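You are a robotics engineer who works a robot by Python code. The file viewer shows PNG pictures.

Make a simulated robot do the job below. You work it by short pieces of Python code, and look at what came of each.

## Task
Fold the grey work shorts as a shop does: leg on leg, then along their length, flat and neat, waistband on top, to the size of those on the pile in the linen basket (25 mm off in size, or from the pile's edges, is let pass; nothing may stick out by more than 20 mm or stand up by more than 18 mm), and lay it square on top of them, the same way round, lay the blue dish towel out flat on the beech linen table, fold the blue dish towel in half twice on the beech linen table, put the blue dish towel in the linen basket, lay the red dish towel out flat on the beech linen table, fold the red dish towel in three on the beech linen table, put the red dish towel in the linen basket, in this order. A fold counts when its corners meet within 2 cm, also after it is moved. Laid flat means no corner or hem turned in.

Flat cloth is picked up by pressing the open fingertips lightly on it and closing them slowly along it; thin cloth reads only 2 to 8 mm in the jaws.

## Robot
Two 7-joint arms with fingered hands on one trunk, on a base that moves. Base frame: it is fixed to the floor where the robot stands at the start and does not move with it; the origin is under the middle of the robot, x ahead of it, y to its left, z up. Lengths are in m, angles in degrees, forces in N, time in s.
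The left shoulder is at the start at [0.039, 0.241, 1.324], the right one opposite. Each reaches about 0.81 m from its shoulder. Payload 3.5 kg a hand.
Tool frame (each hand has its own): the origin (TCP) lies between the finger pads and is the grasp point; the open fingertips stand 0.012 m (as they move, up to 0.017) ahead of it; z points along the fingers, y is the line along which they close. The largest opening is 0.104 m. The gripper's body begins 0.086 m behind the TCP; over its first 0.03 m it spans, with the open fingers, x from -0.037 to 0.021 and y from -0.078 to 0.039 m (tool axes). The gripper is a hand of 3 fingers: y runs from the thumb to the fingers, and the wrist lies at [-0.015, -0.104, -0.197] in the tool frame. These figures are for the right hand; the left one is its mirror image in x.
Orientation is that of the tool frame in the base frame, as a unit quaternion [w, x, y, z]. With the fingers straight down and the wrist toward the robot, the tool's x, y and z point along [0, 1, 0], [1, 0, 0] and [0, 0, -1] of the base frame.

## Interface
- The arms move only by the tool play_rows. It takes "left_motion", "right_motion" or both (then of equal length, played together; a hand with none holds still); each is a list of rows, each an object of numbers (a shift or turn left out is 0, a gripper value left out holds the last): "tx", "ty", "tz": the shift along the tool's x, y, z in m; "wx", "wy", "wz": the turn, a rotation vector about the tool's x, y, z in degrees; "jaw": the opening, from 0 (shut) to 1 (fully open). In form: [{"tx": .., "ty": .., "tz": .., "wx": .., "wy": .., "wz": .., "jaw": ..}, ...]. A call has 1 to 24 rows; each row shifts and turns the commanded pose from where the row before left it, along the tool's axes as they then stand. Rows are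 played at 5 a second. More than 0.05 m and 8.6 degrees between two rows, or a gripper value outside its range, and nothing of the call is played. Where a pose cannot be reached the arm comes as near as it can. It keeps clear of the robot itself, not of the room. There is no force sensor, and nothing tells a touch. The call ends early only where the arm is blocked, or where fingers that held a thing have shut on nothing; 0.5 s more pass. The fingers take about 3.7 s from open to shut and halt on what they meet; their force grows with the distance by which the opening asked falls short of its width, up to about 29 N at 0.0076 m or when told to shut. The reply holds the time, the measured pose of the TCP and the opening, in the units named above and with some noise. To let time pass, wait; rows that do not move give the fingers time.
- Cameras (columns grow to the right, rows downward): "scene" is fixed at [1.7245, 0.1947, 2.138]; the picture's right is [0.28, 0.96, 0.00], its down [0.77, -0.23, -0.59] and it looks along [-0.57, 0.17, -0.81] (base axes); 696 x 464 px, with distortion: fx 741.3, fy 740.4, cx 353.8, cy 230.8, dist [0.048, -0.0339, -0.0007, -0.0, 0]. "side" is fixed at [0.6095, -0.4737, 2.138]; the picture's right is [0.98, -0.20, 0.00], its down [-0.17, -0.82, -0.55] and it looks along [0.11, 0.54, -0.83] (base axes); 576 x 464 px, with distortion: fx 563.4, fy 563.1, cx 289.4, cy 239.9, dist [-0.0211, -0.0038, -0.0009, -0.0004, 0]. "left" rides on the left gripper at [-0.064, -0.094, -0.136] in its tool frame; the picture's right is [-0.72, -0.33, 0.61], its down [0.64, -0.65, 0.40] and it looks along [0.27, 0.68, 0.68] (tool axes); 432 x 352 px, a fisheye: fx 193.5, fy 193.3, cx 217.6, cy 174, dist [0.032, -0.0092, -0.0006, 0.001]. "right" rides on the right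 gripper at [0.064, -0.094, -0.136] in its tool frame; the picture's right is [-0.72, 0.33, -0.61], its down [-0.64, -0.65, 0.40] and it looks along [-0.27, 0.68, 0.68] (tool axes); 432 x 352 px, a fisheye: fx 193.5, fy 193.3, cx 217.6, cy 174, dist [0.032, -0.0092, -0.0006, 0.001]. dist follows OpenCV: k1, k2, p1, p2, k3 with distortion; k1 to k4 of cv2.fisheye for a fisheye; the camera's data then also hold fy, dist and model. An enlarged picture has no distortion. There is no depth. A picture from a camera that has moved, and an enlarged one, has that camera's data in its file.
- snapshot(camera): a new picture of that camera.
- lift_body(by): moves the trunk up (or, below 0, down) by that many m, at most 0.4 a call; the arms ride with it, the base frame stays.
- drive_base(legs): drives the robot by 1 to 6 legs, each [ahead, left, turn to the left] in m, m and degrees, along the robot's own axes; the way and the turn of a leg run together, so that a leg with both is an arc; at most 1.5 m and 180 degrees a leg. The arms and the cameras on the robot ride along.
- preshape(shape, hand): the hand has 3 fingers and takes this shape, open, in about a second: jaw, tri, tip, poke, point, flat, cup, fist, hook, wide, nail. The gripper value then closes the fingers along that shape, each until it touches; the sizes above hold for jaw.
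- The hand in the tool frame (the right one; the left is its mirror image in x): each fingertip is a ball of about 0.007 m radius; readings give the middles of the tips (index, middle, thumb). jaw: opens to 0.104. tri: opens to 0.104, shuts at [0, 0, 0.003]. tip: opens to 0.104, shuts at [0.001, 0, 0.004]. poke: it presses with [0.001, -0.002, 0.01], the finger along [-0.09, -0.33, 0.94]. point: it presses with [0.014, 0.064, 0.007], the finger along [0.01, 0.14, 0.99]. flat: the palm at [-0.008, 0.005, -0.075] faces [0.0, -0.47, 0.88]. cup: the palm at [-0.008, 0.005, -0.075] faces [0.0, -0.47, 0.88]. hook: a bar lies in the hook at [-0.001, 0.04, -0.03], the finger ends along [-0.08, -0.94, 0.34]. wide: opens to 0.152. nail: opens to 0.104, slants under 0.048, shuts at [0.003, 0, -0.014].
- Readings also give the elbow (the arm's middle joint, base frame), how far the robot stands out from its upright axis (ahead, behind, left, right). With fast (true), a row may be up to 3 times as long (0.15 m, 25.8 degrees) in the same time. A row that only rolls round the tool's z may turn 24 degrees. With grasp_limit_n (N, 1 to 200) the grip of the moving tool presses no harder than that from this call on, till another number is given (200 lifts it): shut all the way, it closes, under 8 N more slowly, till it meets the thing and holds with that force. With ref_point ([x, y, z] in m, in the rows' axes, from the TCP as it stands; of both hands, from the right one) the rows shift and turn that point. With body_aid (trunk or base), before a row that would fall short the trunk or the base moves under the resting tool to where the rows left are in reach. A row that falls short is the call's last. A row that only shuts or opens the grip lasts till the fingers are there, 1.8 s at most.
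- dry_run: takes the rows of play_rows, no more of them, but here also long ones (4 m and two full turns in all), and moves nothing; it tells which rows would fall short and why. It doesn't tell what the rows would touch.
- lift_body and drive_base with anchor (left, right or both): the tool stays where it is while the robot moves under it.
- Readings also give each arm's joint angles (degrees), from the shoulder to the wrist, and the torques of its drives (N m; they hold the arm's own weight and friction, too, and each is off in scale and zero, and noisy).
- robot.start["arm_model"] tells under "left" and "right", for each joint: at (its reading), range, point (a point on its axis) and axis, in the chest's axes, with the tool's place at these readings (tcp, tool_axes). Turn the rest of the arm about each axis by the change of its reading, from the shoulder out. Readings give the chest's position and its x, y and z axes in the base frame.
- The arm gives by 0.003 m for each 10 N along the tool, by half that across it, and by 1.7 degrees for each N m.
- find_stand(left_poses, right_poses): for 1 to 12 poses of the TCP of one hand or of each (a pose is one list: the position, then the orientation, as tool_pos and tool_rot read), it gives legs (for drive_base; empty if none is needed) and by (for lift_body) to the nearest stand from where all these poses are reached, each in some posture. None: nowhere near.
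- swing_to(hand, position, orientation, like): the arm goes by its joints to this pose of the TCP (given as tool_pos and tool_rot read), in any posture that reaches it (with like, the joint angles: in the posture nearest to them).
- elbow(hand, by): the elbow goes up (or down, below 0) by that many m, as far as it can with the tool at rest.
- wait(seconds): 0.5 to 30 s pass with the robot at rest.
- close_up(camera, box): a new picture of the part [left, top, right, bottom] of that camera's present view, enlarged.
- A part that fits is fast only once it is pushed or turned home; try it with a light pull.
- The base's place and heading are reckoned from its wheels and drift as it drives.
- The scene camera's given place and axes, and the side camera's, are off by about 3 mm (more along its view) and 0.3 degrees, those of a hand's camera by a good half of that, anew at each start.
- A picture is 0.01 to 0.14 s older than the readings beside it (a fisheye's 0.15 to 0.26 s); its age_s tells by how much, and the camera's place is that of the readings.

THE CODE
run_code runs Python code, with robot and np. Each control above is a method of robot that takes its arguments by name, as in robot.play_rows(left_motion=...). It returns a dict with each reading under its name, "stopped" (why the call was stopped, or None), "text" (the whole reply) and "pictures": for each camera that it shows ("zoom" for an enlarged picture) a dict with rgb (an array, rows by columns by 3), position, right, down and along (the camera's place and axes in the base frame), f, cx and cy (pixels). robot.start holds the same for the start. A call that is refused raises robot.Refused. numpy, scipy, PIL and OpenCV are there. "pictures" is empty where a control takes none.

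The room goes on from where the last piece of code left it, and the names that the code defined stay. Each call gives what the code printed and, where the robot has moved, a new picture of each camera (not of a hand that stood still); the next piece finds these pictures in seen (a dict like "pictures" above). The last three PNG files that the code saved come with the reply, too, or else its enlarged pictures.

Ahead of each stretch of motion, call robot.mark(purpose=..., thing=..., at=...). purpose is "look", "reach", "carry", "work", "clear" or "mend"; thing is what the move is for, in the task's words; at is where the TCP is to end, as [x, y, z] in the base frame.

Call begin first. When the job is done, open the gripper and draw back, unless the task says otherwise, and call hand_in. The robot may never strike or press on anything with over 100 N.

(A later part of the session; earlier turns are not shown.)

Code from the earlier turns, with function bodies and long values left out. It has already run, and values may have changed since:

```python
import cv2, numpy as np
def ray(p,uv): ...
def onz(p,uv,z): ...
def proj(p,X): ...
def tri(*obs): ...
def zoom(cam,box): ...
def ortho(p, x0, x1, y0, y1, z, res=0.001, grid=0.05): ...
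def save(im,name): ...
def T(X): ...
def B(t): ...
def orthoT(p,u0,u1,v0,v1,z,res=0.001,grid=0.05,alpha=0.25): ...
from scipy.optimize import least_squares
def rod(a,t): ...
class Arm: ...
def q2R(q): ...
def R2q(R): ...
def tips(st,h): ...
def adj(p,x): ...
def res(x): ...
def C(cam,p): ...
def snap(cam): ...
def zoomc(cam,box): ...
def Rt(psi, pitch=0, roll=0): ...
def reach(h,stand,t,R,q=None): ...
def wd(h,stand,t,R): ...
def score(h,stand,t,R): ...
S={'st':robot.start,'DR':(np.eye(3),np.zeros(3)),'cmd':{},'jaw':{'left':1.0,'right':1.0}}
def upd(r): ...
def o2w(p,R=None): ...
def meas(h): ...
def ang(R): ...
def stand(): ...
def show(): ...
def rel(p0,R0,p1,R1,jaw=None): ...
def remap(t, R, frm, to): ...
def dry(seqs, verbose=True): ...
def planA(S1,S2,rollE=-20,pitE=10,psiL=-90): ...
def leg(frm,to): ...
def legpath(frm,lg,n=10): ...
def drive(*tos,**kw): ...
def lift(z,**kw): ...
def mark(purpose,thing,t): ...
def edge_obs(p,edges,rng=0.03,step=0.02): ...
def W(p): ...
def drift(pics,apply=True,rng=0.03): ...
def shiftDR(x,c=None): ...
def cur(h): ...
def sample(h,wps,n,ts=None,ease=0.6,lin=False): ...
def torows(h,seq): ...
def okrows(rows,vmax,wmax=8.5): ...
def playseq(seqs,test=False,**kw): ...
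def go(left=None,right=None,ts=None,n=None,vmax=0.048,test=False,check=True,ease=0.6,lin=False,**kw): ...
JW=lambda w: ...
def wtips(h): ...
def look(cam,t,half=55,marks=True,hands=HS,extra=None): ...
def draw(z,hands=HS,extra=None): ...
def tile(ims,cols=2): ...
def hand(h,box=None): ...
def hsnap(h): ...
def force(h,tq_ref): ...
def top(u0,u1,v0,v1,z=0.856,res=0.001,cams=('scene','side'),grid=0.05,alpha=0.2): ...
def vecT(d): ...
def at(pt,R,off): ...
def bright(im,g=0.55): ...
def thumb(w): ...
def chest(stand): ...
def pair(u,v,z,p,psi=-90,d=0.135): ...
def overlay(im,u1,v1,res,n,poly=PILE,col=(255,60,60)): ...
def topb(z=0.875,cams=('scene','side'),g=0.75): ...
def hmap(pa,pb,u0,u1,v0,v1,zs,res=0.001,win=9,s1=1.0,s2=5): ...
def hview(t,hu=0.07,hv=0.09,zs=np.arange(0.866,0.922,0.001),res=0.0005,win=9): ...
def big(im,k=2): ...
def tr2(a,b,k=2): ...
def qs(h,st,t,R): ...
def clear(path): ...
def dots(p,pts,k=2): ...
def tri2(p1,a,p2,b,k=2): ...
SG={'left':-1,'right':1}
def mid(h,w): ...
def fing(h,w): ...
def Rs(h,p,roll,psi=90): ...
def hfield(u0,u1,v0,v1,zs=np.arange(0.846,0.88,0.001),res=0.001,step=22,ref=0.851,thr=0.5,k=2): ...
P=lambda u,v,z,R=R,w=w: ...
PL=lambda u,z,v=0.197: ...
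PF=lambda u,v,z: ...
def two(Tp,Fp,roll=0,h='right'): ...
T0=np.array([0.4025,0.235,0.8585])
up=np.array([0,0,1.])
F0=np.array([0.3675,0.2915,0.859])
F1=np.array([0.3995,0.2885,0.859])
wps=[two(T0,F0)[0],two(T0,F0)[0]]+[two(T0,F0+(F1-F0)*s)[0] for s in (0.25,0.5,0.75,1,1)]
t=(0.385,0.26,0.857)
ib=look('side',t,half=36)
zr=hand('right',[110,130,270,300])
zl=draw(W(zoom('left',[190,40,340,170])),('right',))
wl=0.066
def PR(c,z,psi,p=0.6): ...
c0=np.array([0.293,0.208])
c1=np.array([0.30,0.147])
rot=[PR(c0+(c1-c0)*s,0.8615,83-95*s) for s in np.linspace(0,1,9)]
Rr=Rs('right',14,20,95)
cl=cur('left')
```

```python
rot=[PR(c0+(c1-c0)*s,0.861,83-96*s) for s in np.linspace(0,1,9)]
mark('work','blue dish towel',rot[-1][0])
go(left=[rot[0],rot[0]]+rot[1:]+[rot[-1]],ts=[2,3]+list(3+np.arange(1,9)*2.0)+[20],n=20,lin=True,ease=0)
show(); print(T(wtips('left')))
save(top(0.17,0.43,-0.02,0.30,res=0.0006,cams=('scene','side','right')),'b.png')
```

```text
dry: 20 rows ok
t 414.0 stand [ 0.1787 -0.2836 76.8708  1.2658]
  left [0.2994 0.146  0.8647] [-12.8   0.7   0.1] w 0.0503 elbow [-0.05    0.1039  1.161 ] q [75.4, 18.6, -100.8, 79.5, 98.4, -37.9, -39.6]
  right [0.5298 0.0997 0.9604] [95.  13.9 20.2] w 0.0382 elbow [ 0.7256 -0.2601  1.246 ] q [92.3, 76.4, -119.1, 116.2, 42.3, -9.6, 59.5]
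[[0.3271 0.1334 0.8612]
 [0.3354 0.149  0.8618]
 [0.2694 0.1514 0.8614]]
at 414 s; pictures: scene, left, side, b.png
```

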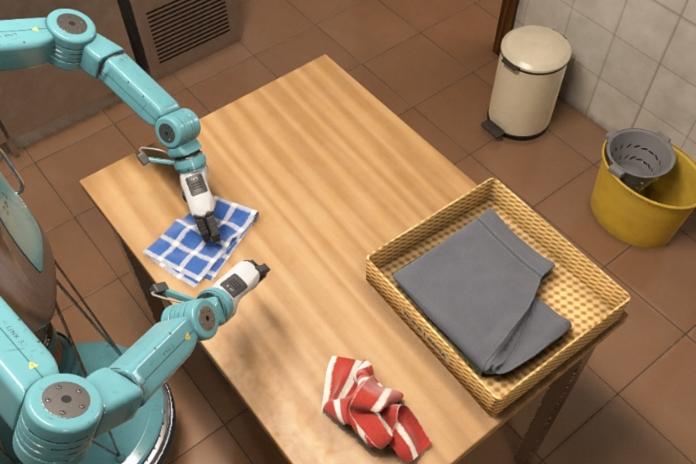

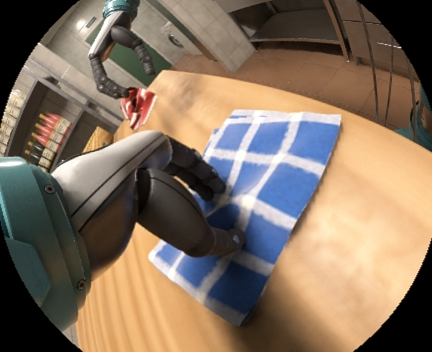

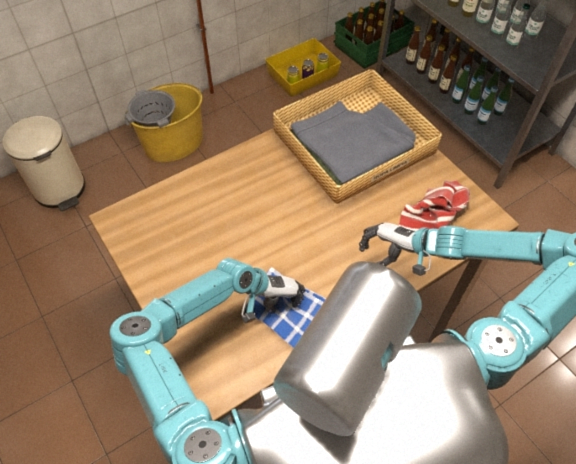

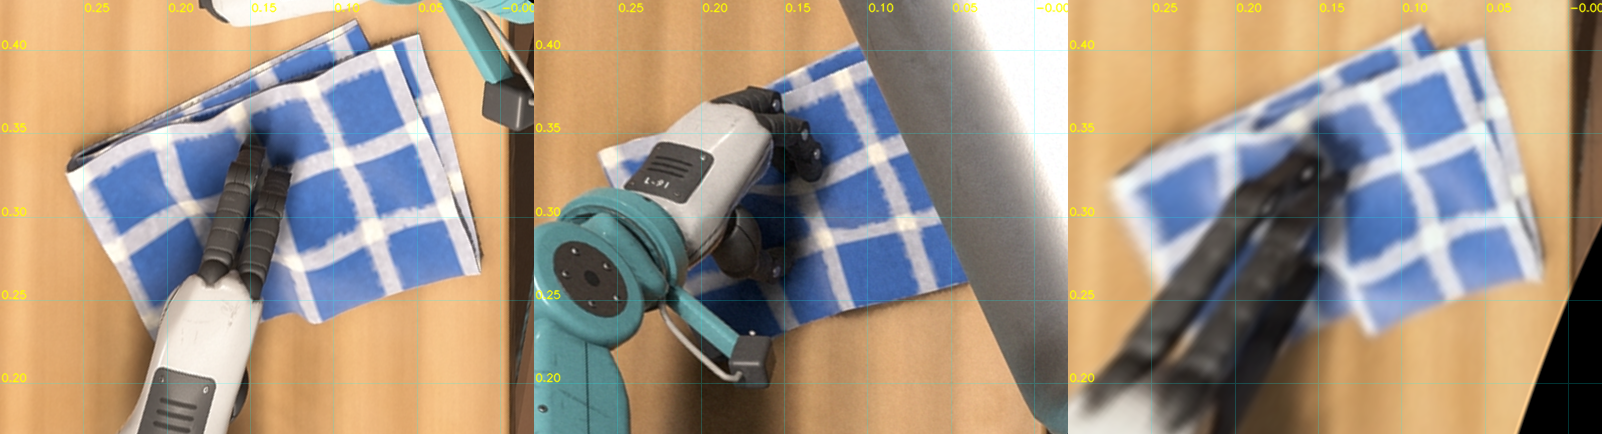

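```python
c2=c1+np.array([0,0.008])
wl=0.056
e=PR(c2,0.8605,-31)
go(left=[PR(c1,0.8605,-16),e,e,PR(c2,0.875,-31),PR(c2+np.array([-0.02,-0.005]),0.905,-22)],ts=[1,5,6,7.5,9],n=9,lin=True,ease=0)
show(); print(T(wtips('left')))
save(top(0.17,0.43,-0.02,0.30,res=0.0006,cams=('scene','left','right')),'b.png')
```

```text
dry: 9 rows ok
t 416.5 stand [ 0.1786 -0.2835 76.8708  1.2657]
  left [0.2789 0.1494 0.9086] [-22.2   0.5   0.3] w 0.0569 elbow [-0.0668  0.1103  1.18  ] q [78.7, 22.0, -96.6, 82.4, 105.3, -47.8, -50.9]
  right [0.5297 0.0997 0.9604] [95.  14.  20.2] w 0.0382 elbow [ 0.7256 -0.2601  1.246 ] q [92.4, 76.4, -119.1, 116.2, 42.4, -9.5, 59.5]
[[0.3094 0.1313 0.9047]
 [0.3159 0.1459 0.9053]
 [0.2451 0.1633 0.9049]]
at 416 s; pictures: scene, left, side, b.png
```

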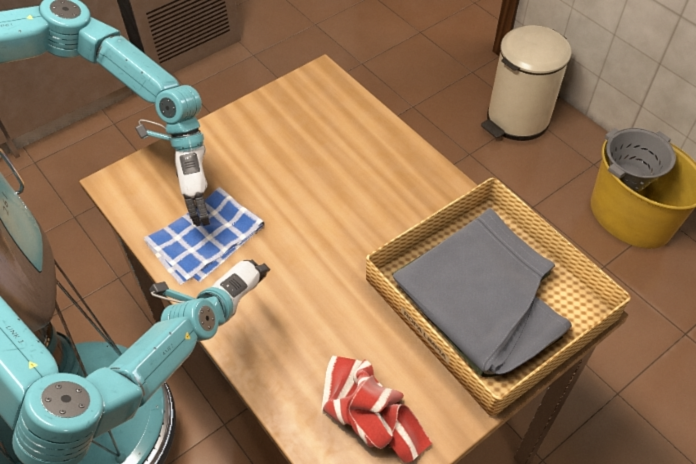

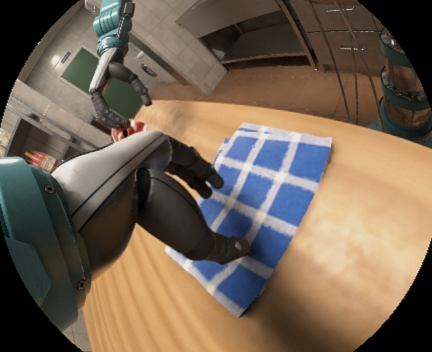

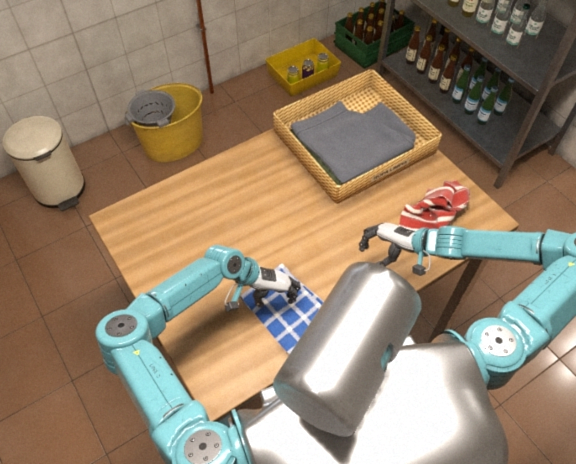

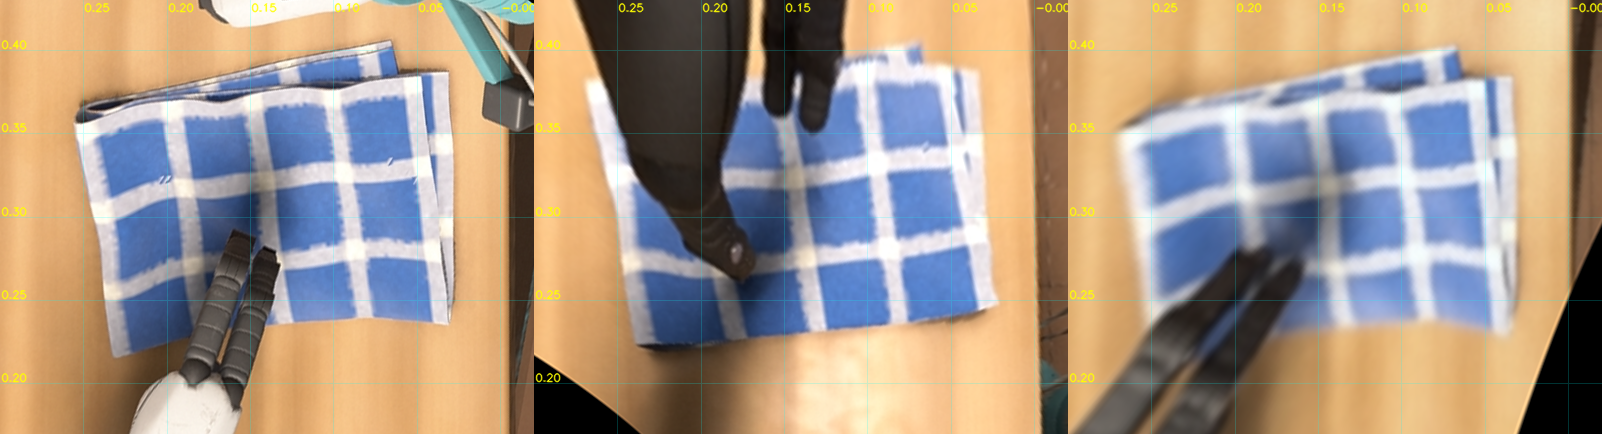

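```python
w=0.04
RLp=Rs('left',-8,15,15); RRp=Rs('right',-7,20,105)
ML=lambda u,v,z:(at((u,v,z),RLp,mid('left',w))[0],RLp,JW(w))
MR=lambda u,v,z:(at((u,v,z),RRp,mid('right',w))[0],RRp,JW(w))
dry({'left':[(None,)+ML(0.343,0.034,0.875)[:2],(None,)+ML(0.343,0.034,0.858)[:2],(None,)+ML(0.343,0.034,0.858)[:2]],'right':[(None,)+MR(0.398,0.074,0.875)[:2],(None,)+MR(0.398,0.074,0.859)[:2],(None,)+MR(0.391,0.038,0.859)[:2]]})
mark('mend','blue dish towel',MR(0.391,0.038,0.859)[0])
go(left=[ML(0.338,0.045,0.895),ML(0.343,0.034,0.872)],right=[MR(0.412,0.078,0.898),MR(0.398,0.074,0.872)],ts=[7,9],n=9,ease=0.3)
show(); print(T(wtips('left'))); print(T(wtips('right')))
t=(0.37,0.055,0.857)
ia=look('scene',t,half=34); zr=hand('right',[130,130,270,290]); zl=hand('left',[160,130,300,290])
save(tile([cv2.resize(ia,(600,400)),big(zr,1.3),big(zl,1.3)],3),'a.png')
```

```text
every row is in reach
left fingertips at the last pose, as now bent (base frame): [[0.845, 0.014, 0.862], [0.835, 0.027, 0.858], [0.781, -0.02, 0.872]]
right fingertips at the last pose, as now bent (base frame): [[0.859, 0.033, 0.864], [0.873, 0.041, 0.858], [0.893, -0.01, 0.87]]
dry: 9 rows ok
t 418.8 stand [ 0.1787 -0.2836 76.8708  1.2663]
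  left [0.3202 0.0184 0.8817] [ 14.9  -8.1 -15. ] w 0.0406 elbow [-0.0295  0.109   1.177 ] q [79.5, 14.8, -108.7, 102.4, 63.1, -40.4, 40.9]
  right [0.3963 0.0466 0.8828] [104.9  -7.1  20.2] w 0.0382 elbow [ 0.6912 -0.1529  1.217 ] q [84.9, 54.2, -118.9, 119.2, 44.5, -29.3, 67.9]
[[0.3468 0.0189 0.8752]
 [0.3428 0.0352 0.8707]
 [0.2941 0.0107 0.8823]]
[[0.3821 0.0704 0.878 ]
 [0.3981 0.0738 0.8716]
 [0.4029 0.0198 0.8834]]
at 419 s; pictures: scene, right, left, side, a.png
```

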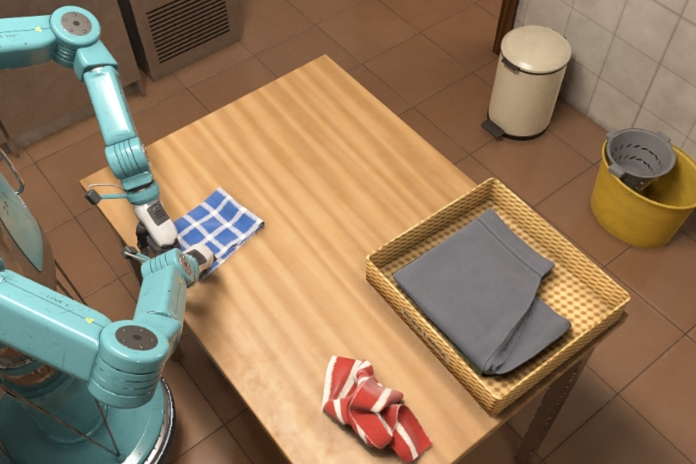

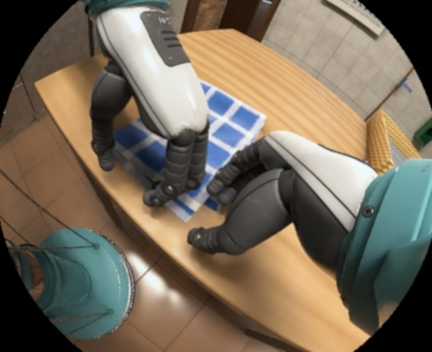

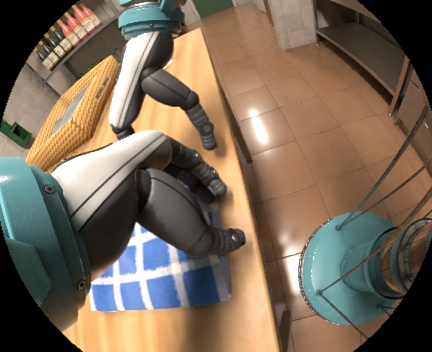

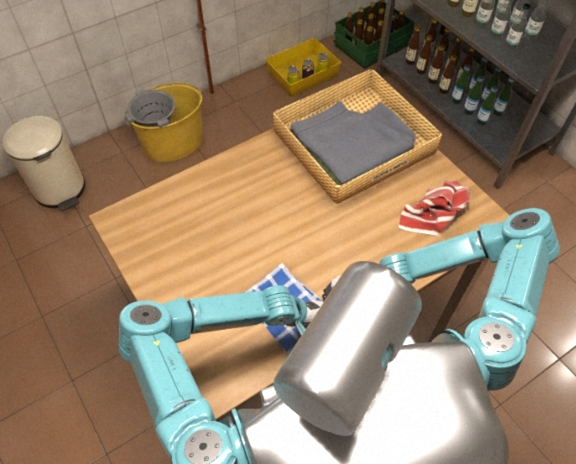

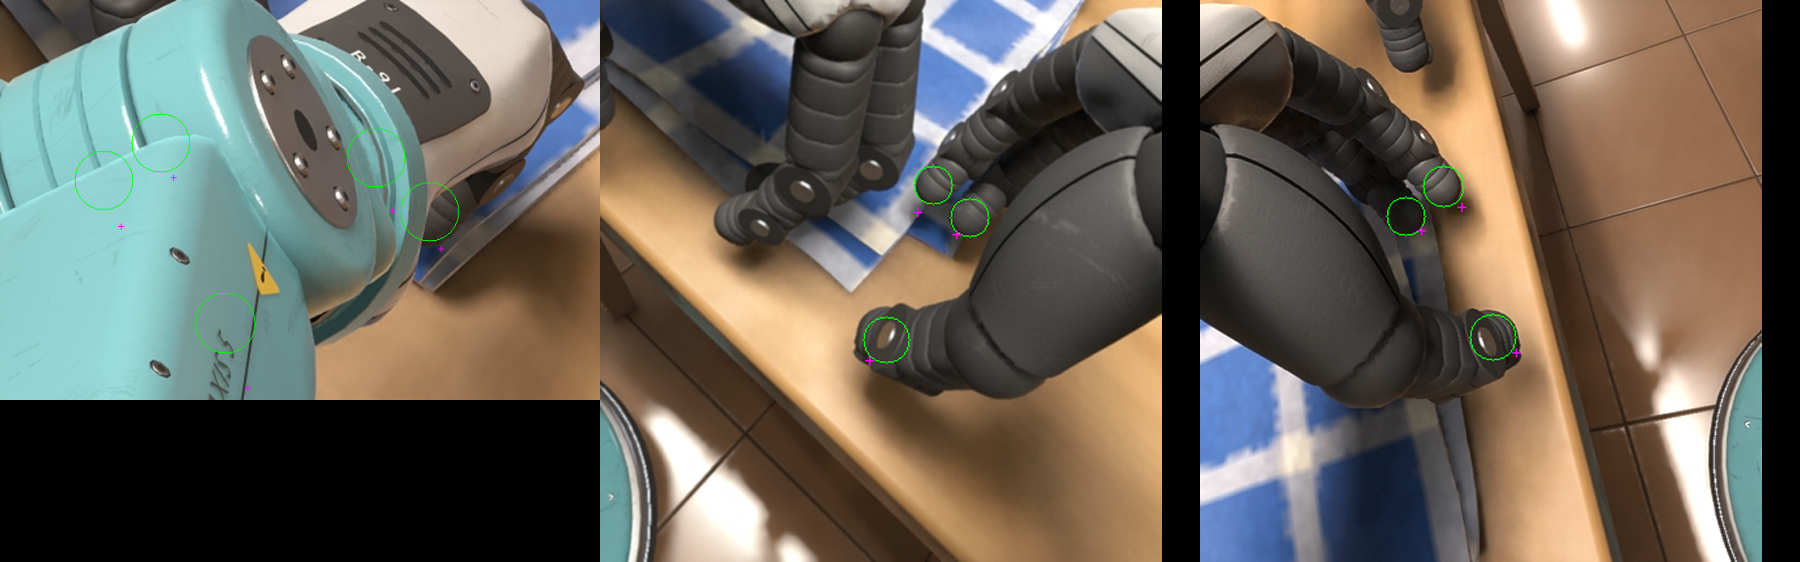

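```python
RLp=Rs('left',-8,15,22)
go(left=[ML(0.320,0.0335,0.868),ML(0.319,0.033,0.859),ML(0.319,0.033,0.859),ML(0.319,0.033,0.859),ML(0.319,0.033,0.859)],
   right=[MR(0.398,0.074,0.870),MR(0.398,0.074,0.859),MR(0.398,0.074,0.859),MR(0.3915,0.040,0.859),MR(0.3915,0.040,0.859)],ts=[2,4,5,12,13],n=13,lin=True,ease=0)
show(); print(T(wtips('left'))); print(T(wtips('right')))
t=(0.37,0.055,0.857)
ia=look('scene',(0.35,0.14,0.857),half=50); zr=hand('right',[110,110,270,290]); zl=hand('left',[100,130,300,330])
save(tile([cv2.resize(ia,(600,400)),big(zr,1.3),big(zl,1.3)],3),'a.png')
save(top(0.19,0.43,-0.02,0.28,res=0.0006,cams=('scene','left','right')),'b.png')
```

```text
dry: 13 rows ok
t 421.4 stand [ 0.1787 -0.2836 76.8708  1.2656]
  left [0.2982 0.0149 0.869 ] [ 22.  -8. -15.] w 0.0406 elbow [-0.056   0.1048  1.162 ] q [76.3, 19.5, -108.7, 108.0, 51.1, -43.0, 53.7]
  right [0.3901 0.0136 0.8704] [104.7  -7.   20.2] w 0.0386 elbow [ 0.6972 -0.1736  1.199 ] q [78.0, 57.5, -116.0, 124.1, 35.1, -32.3, 72.2]
[[0.3245 0.0188 0.8626]
 [0.3185 0.0333 0.8595]
 [0.2732 0.004  0.8696]]
[[ 0.376   0.0374  0.8657]
 [ 0.3919  0.0408  0.8593]
 [ 0.3966 -0.0133  0.871 ]]
at 421 s; pictures: scene, right, left, side, a.png, b.png
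```

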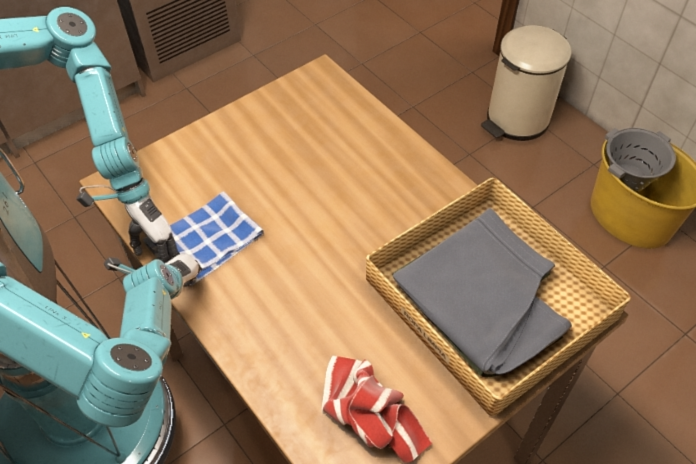

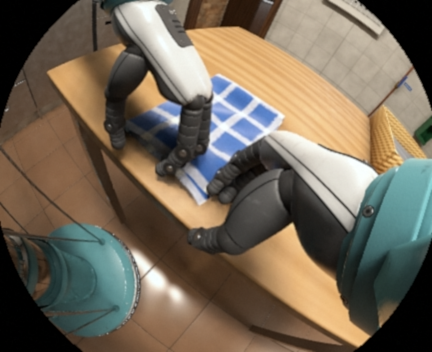

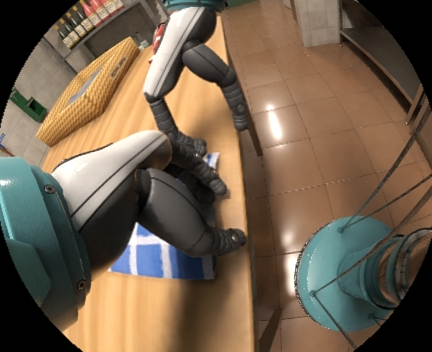

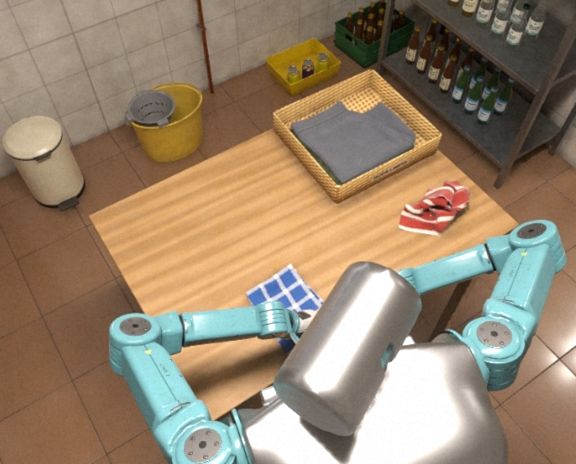

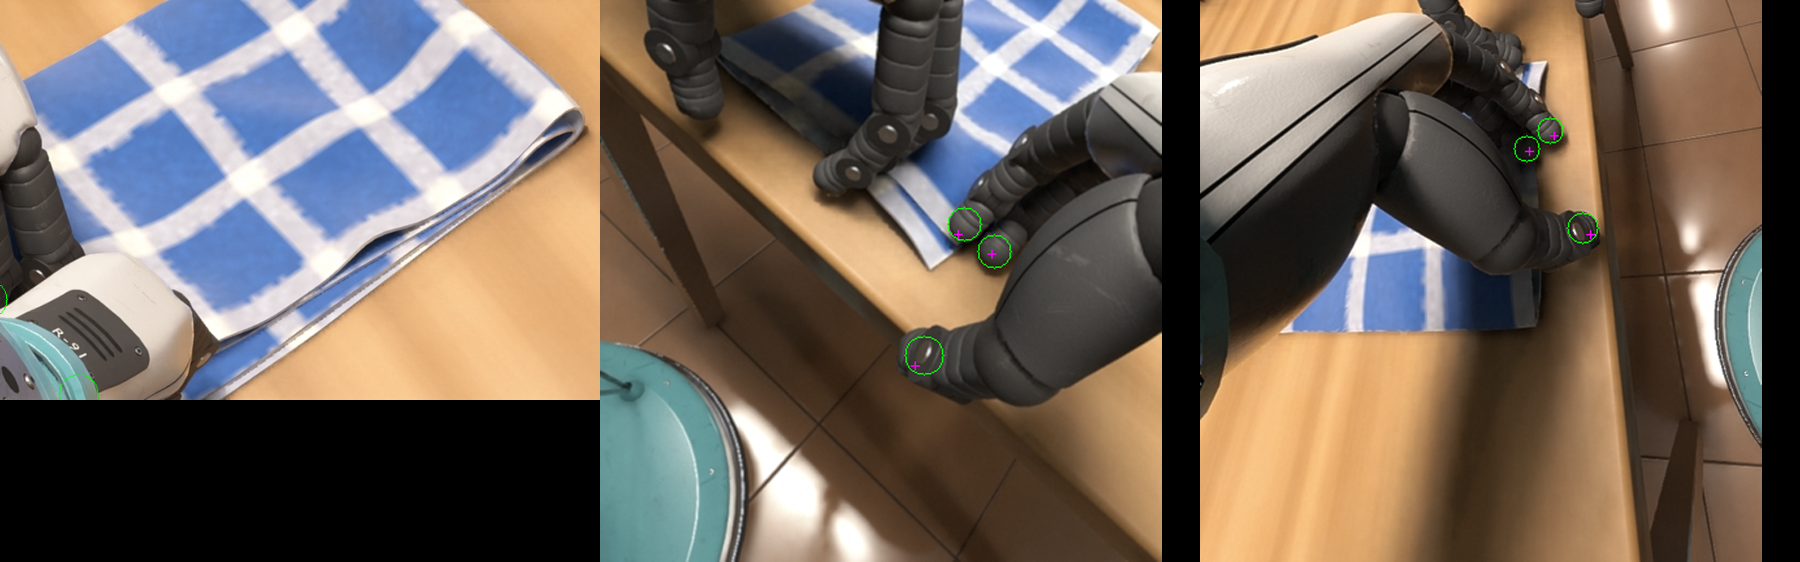

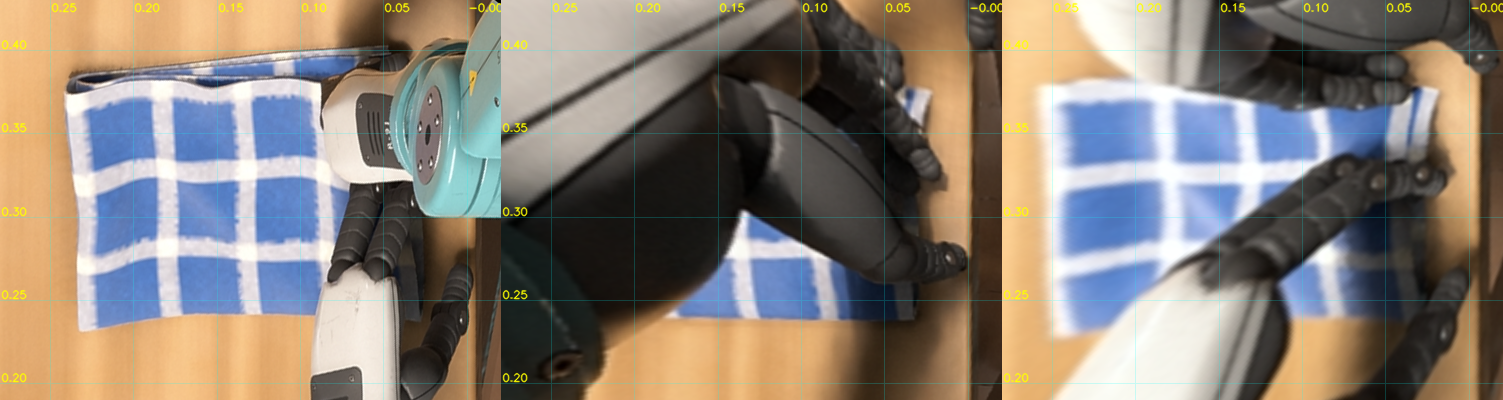

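```python
go(right=[MR(0.393,0.041,0.872),MR(0.412,0.065,0.892)],n=4)
show()
t=(0.37,0.055,0.857)
ia=look('scene',(0.35,0.14,0.857),half=50); zr=hand('right',[140,140,250,260]); zl=hand('left',[170,120,250,220])
save(tile([cv2.resize(ia,(600,400)),big(zr,1.3),big(zl,1.3)],3),'a.png')
save(np.hstack([orthoT(p,0.33,0.43,0.0,0.10,0.854,res=0.0002,grid=0.01) for p in (S['zright'],S['zleft'])]),'b.png')
```

```text
dry: 4 rows ok
t 422.7 stand [ 0.1787 -0.2836 76.8708  1.2656]
  left [0.2984 0.0149 0.8691] [ 22.  -8. -15.] w 0.0406 elbow [-0.056   0.1048  1.162 ] q [76.3, 19.4, -108.7, 108.0, 51.1, -43.0, 53.7]
  right [0.4107 0.038  0.9028] [104.9  -7.1  20.2] w 0.0386 elbow [ 0.7022 -0.171   1.232 ] q [89.4, 58.5, -120.7, 122.8, 49.6, -29.5, 63.2]
at 423 s; pictures: scene, right, side, a.png, b.png
```

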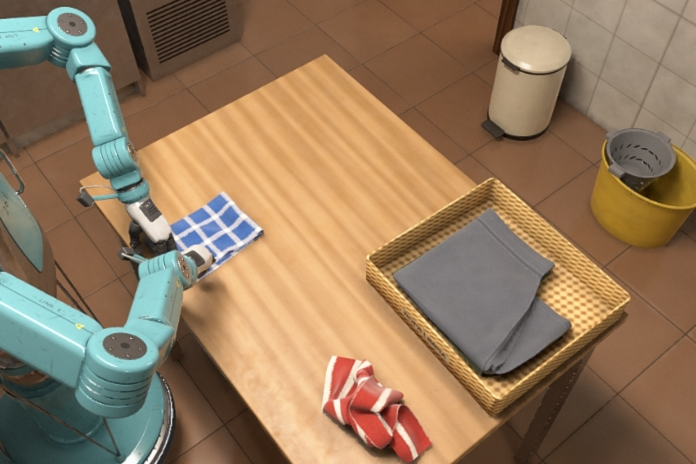

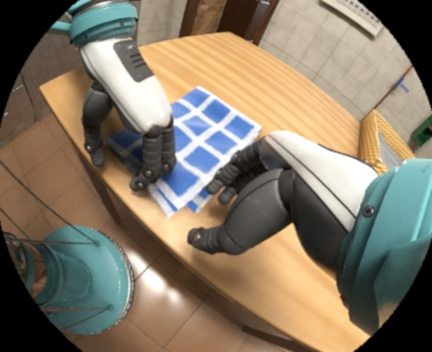

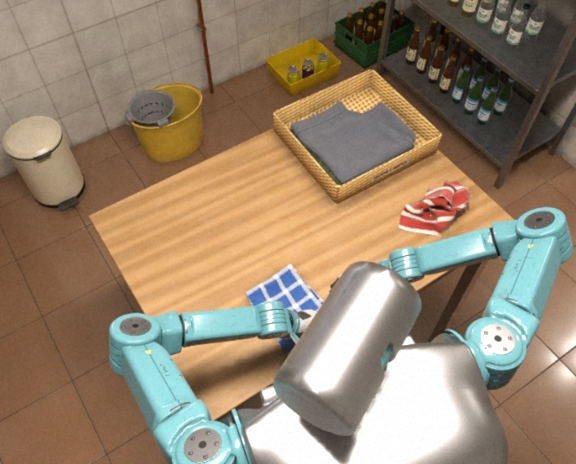

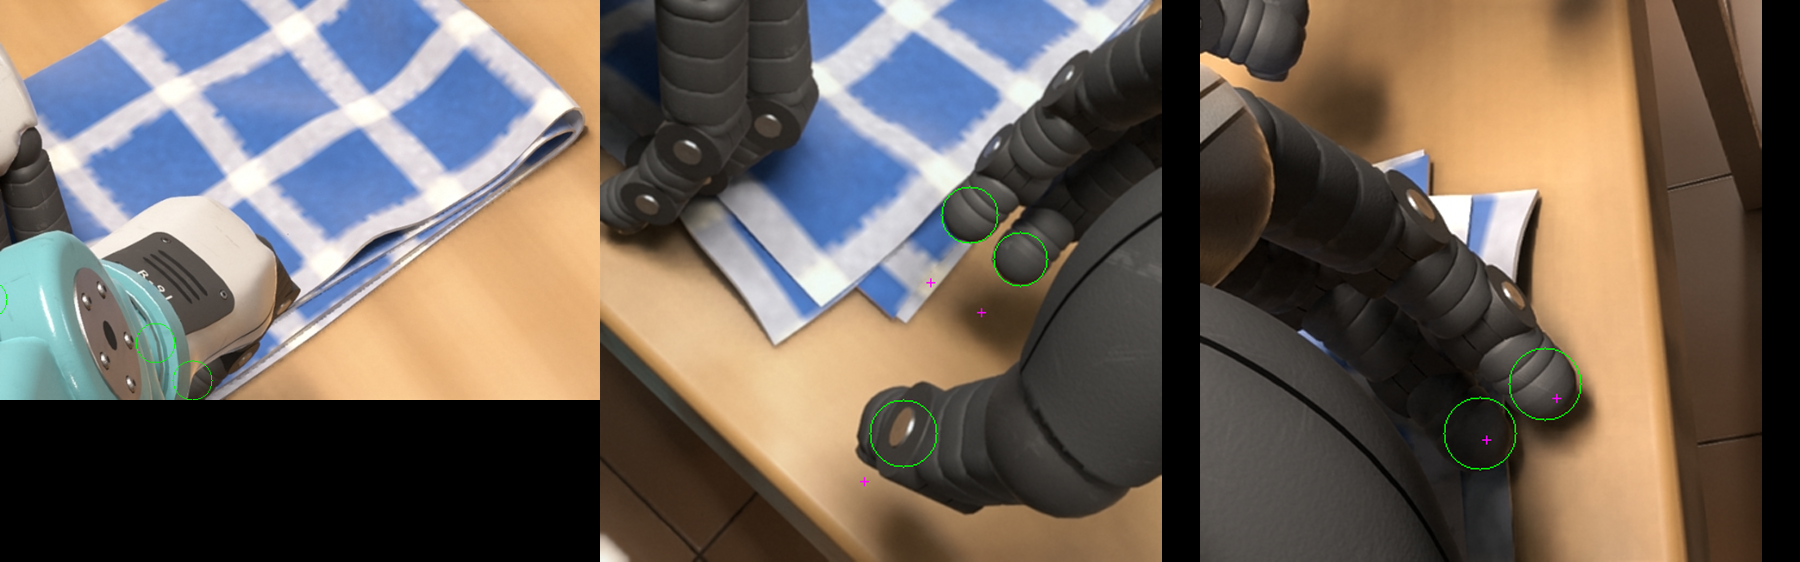

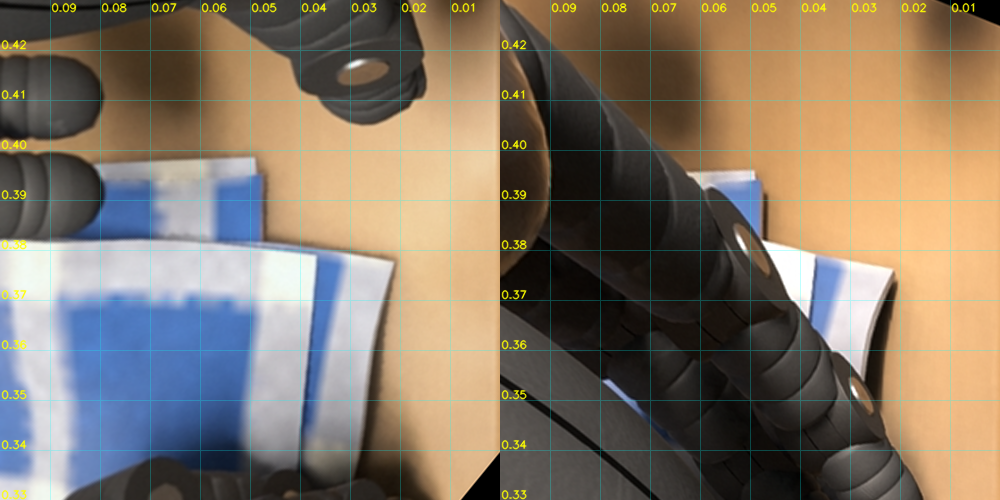

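```python
RRp=Rs('right',-7,22,100)
def MLr(u,v,z,psi):
    R_=Rs('left',-8,15,psi); return (at((u,v,z),R_,mid('left',w))[0],R_,JW(w))
L0=MLr(0.319,0.033,0.859,22); L1_=MLr(0.331,0.034,0.859,48)
mark('mend','blue dish towel',MR(0.394,0.028,0.8575)[0])
go(left=[L0,L0,L0,L1_,L1_],
   right=[MR(0.396,0.061,0.872),MR(0.395,0.060,0.8575),MR(0.395,0.060,0.8575),MR(0.394,0.028,0.8575),MR(0.394,0.028,0.8575)],ts=[2,4,6,14,15],n=15,lin=True,ease=0)
show(); print(T(wtips('left'))); print(T(wtips('right')))
ia=look('scene',(0.35,0.14,0.857),half=50); zr=hand('right',[140,130,250,250]); zl=hand('left',[150,120,270,240])
save(tile([cv2.resize(ia,(600,400)),big(zr,1.3),big(zl,1.3)],3),'a.png')
save(top(0.19,0.43,-0.02,0.28,res=0.0006,cams=('scene','left','right')),'b.png')
```

```text
dry: 15 rows ok
t 426.1 stand [ 0.1787 -0.2836 76.8708  1.266 ]
  left [0.321  0.0091 0.8698] [ 48.1  -8.1 -15.2] w 0.0398 elbow [-0.0417  0.0835  1.115 ] q [65.9, 16.1, -101.4, 111.8, 30.5, -63.7, 85.2]
  right [0.3903 0.0019 0.8704] [100.1  -6.7  22.1] w 0.0382 elbow [ 0.7026 -0.1931  1.19  ] q [72.8, 60.6, -112.6, 126.9, 28.5, -33.9, 79.2]
[[ 0.3429  0.0241  0.8634]
 [ 0.3311  0.0347  0.8596]
 [ 0.3033 -0.0118  0.8704]]
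[[ 0.3781  0.0268  0.866 ]
 [ 0.3941  0.0288  0.8591]
 [ 0.3945 -0.0255  0.8708]]
at 426 s; pictures: scene, right, left, side, a.png, b.png
```

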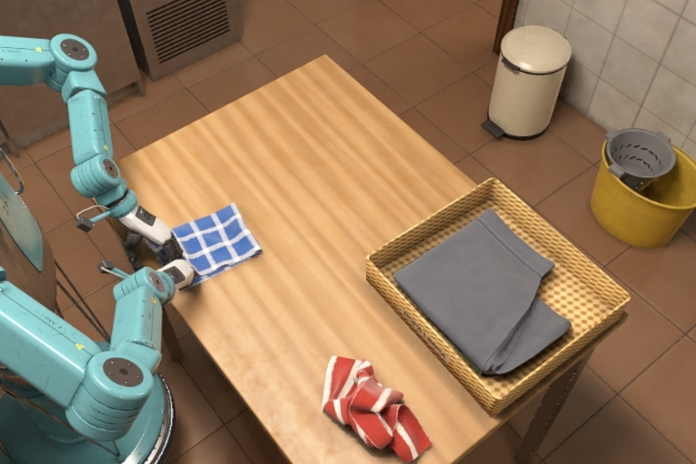

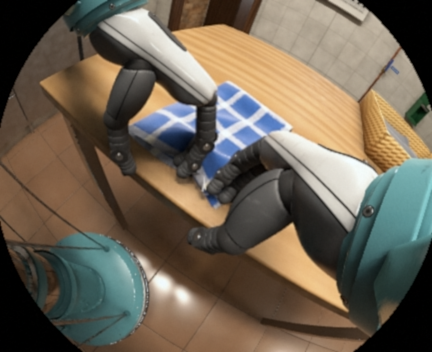

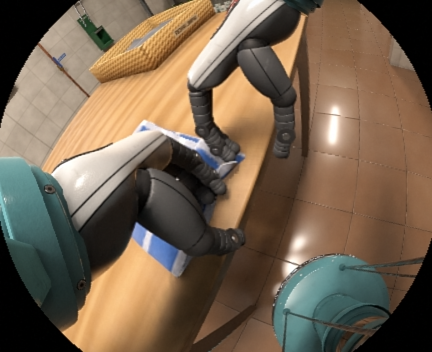

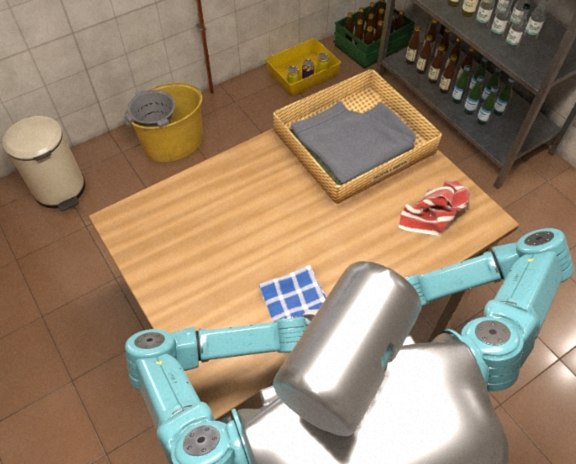

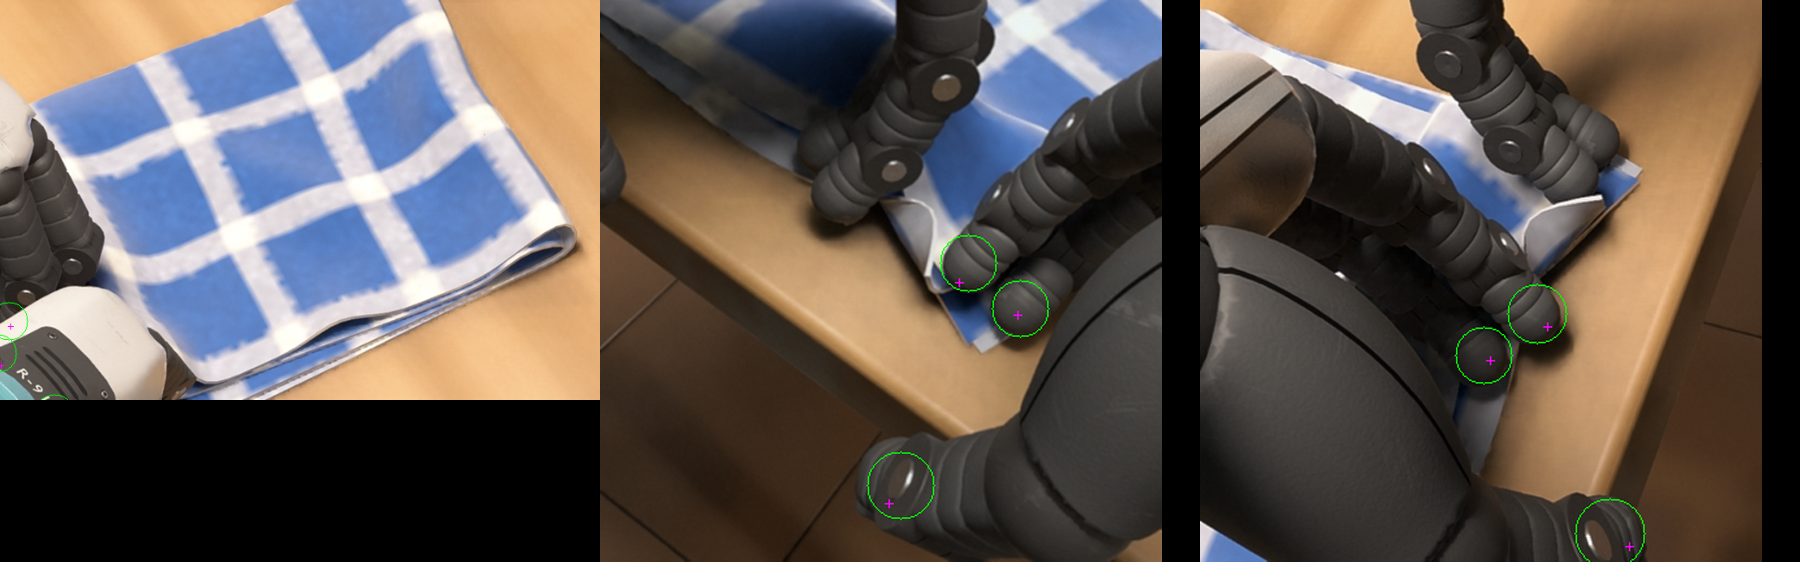

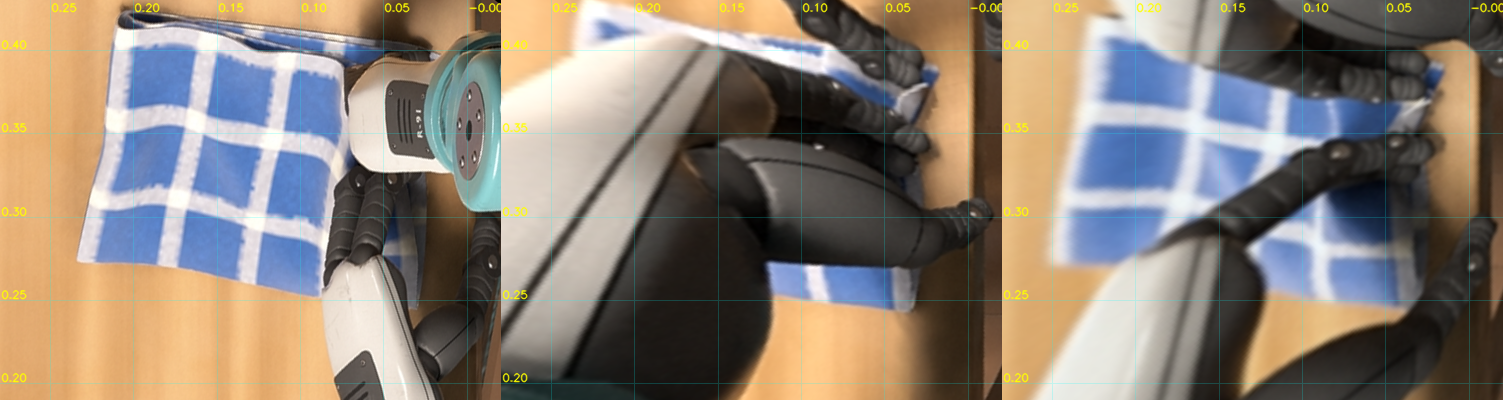

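```python
mark('mend','blue dish towel',(0.45,0.02,0.93))
go(left=[MLr(0.331,0.034,0.875,48),MLr(0.29,0.03,0.905,55),MLr(0.25,0.02,0.925,60)],right=[MR(0.394,0.028,0.862),MR(0.402,0.032,0.885),MR(0.46,0.04,0.925)],ts=[2,4.5,7],n=7,ease=0.3)
show()
ia=look('scene',(0.34,0.11,0.857),half=55); zr=hand('right',[60,100,240,280]); zl=hand('left',[180,80,380,280])
save(tile([cv2.resize(ia,(600,400)),big(zr,1.3),big(zl,1.3)],3),'a.png')
save(top(0.21,0.45,-0.02,0.26,res=0.0005,cams=('scene','left','right')),'b.png')
```

```text
dry: 7 rows left hand would fall short: row 7 (row 7: the arm would meet the robot's body; short by 0.004 m and 0.0 degrees; the last pose is in reach with the trunk moved by 0.05 m; with body_aid the robot looks for a place from which the rows are in reach)
left fingertips at the last pose, as now bent (base frame): [[0.759, -0.021, 0.929], [0.743, -0.018, 0.925], [0.742, -0.073, 0.936]]
right fingertips at the last pose, as now bent (base frame): [[0.924, 0.058, 0.932], [0.938, 0.064, 0.926], [0.954, 0.012, 0.938]]
Traceback (most recent call last):
  File "code189", line 2, in <module>
    go(left=[MLr(0.331,0.034,0.875,48),MLr(0.29,0.03,0.905,55),MLr(0.25,0.02,0.925,60)],right=[MR(0.394,0.028,0.862),MR(0.402,0.032,0.885),MR(0.46,0.04,0.925)],ts=[2,4.5,7],n=7,ease=0.3)
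    ~~^^^^^^^^^^^^^^^^^^^^^^^^^^^^^^^^^^^^^^^^^^^^^^^^^^^^^^^^^^^^^^^^^^^^^^^^^^^^^^^^^^^^^^^^^^^^^^^^^^^^^^^^^^^^^^^^^^^^^^^^^^^^^^^^^^^^^^^^^^^^^^^^^^^^^^^^^^^^^^^^^^^^^^^^^^^^^^^^^^^^
  File "code17", line 49, in go
    if not ok: raise Exception('out of reach')
               ^^^^^^^^^^^^^^^^^^^^^^^^^^^^^^^
Exception: out of reach
at 426 s; pictures: scene, side
```

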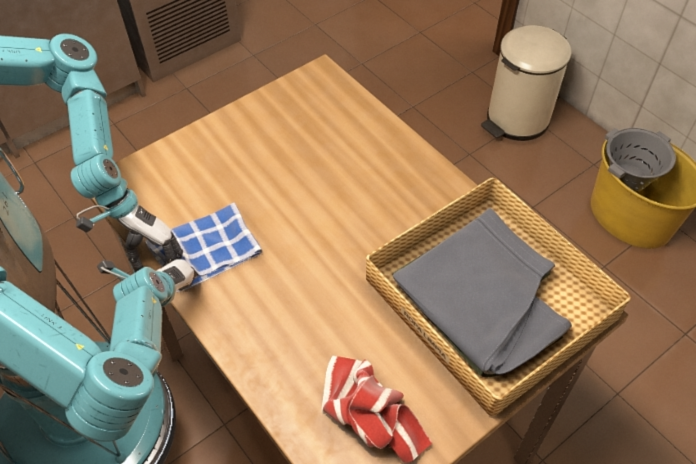

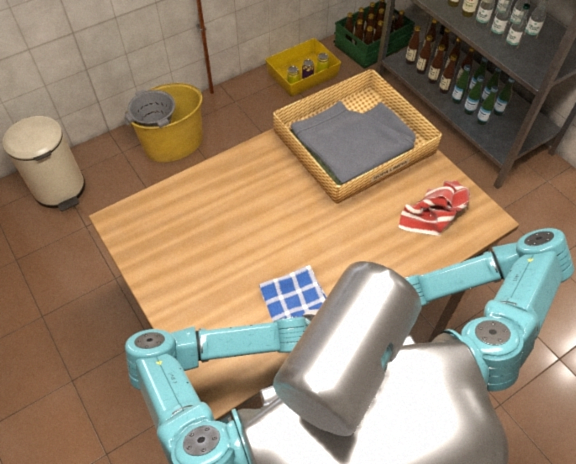

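```python
go(left=[MLr(0.331,0.034,0.875,48),MLr(0.31,0.04,0.905,48),MLr(0.27,0.05,0.925,48)],right=[MR(0.394,0.028,0.862),MR(0.402,0.032,0.885),MR(0.46,0.05,0.925)],ts=[2,4.5,7],n=7,ease=0.3)
show()
ia=look('scene',(0.34,0.11,0.857),half=55); zr=hand('right',[60,100,240,280]); zl=hand('left',[180,80,380,280])
save(tile([cv2.resize(ia,(600,400)),big(zr,1.3),big(zl,1.3)],3),'a.png')
save(top(0.21,0.45,-0.02,0.26,res=0.0005,cams=('scene','left','right')),'b.png')
```

```text
dry: 7 rows ok
t 428.0 stand [ 0.1787 -0.2836 76.8708  1.2653]
  left [0.2598 0.024  0.9357] [ 48.   -8.1 -15.3] w 0.0398 elbow [-0.1065  0.0975  1.158 ] q [73.3, 29.3, -97.5, 127.9, 38.7, -67.2, 83.2]
  right [0.4567 0.024  0.9369] [100.1  -6.9  22.2] w 0.0394 elbow [ 0.722  -0.2317  1.249 ] q [95.2, 71.1, -121.3, 126.7, 62.9, -29.6, 50.8]
at 428 s; pictures: scene, right, left, side, a.png, b.png
```

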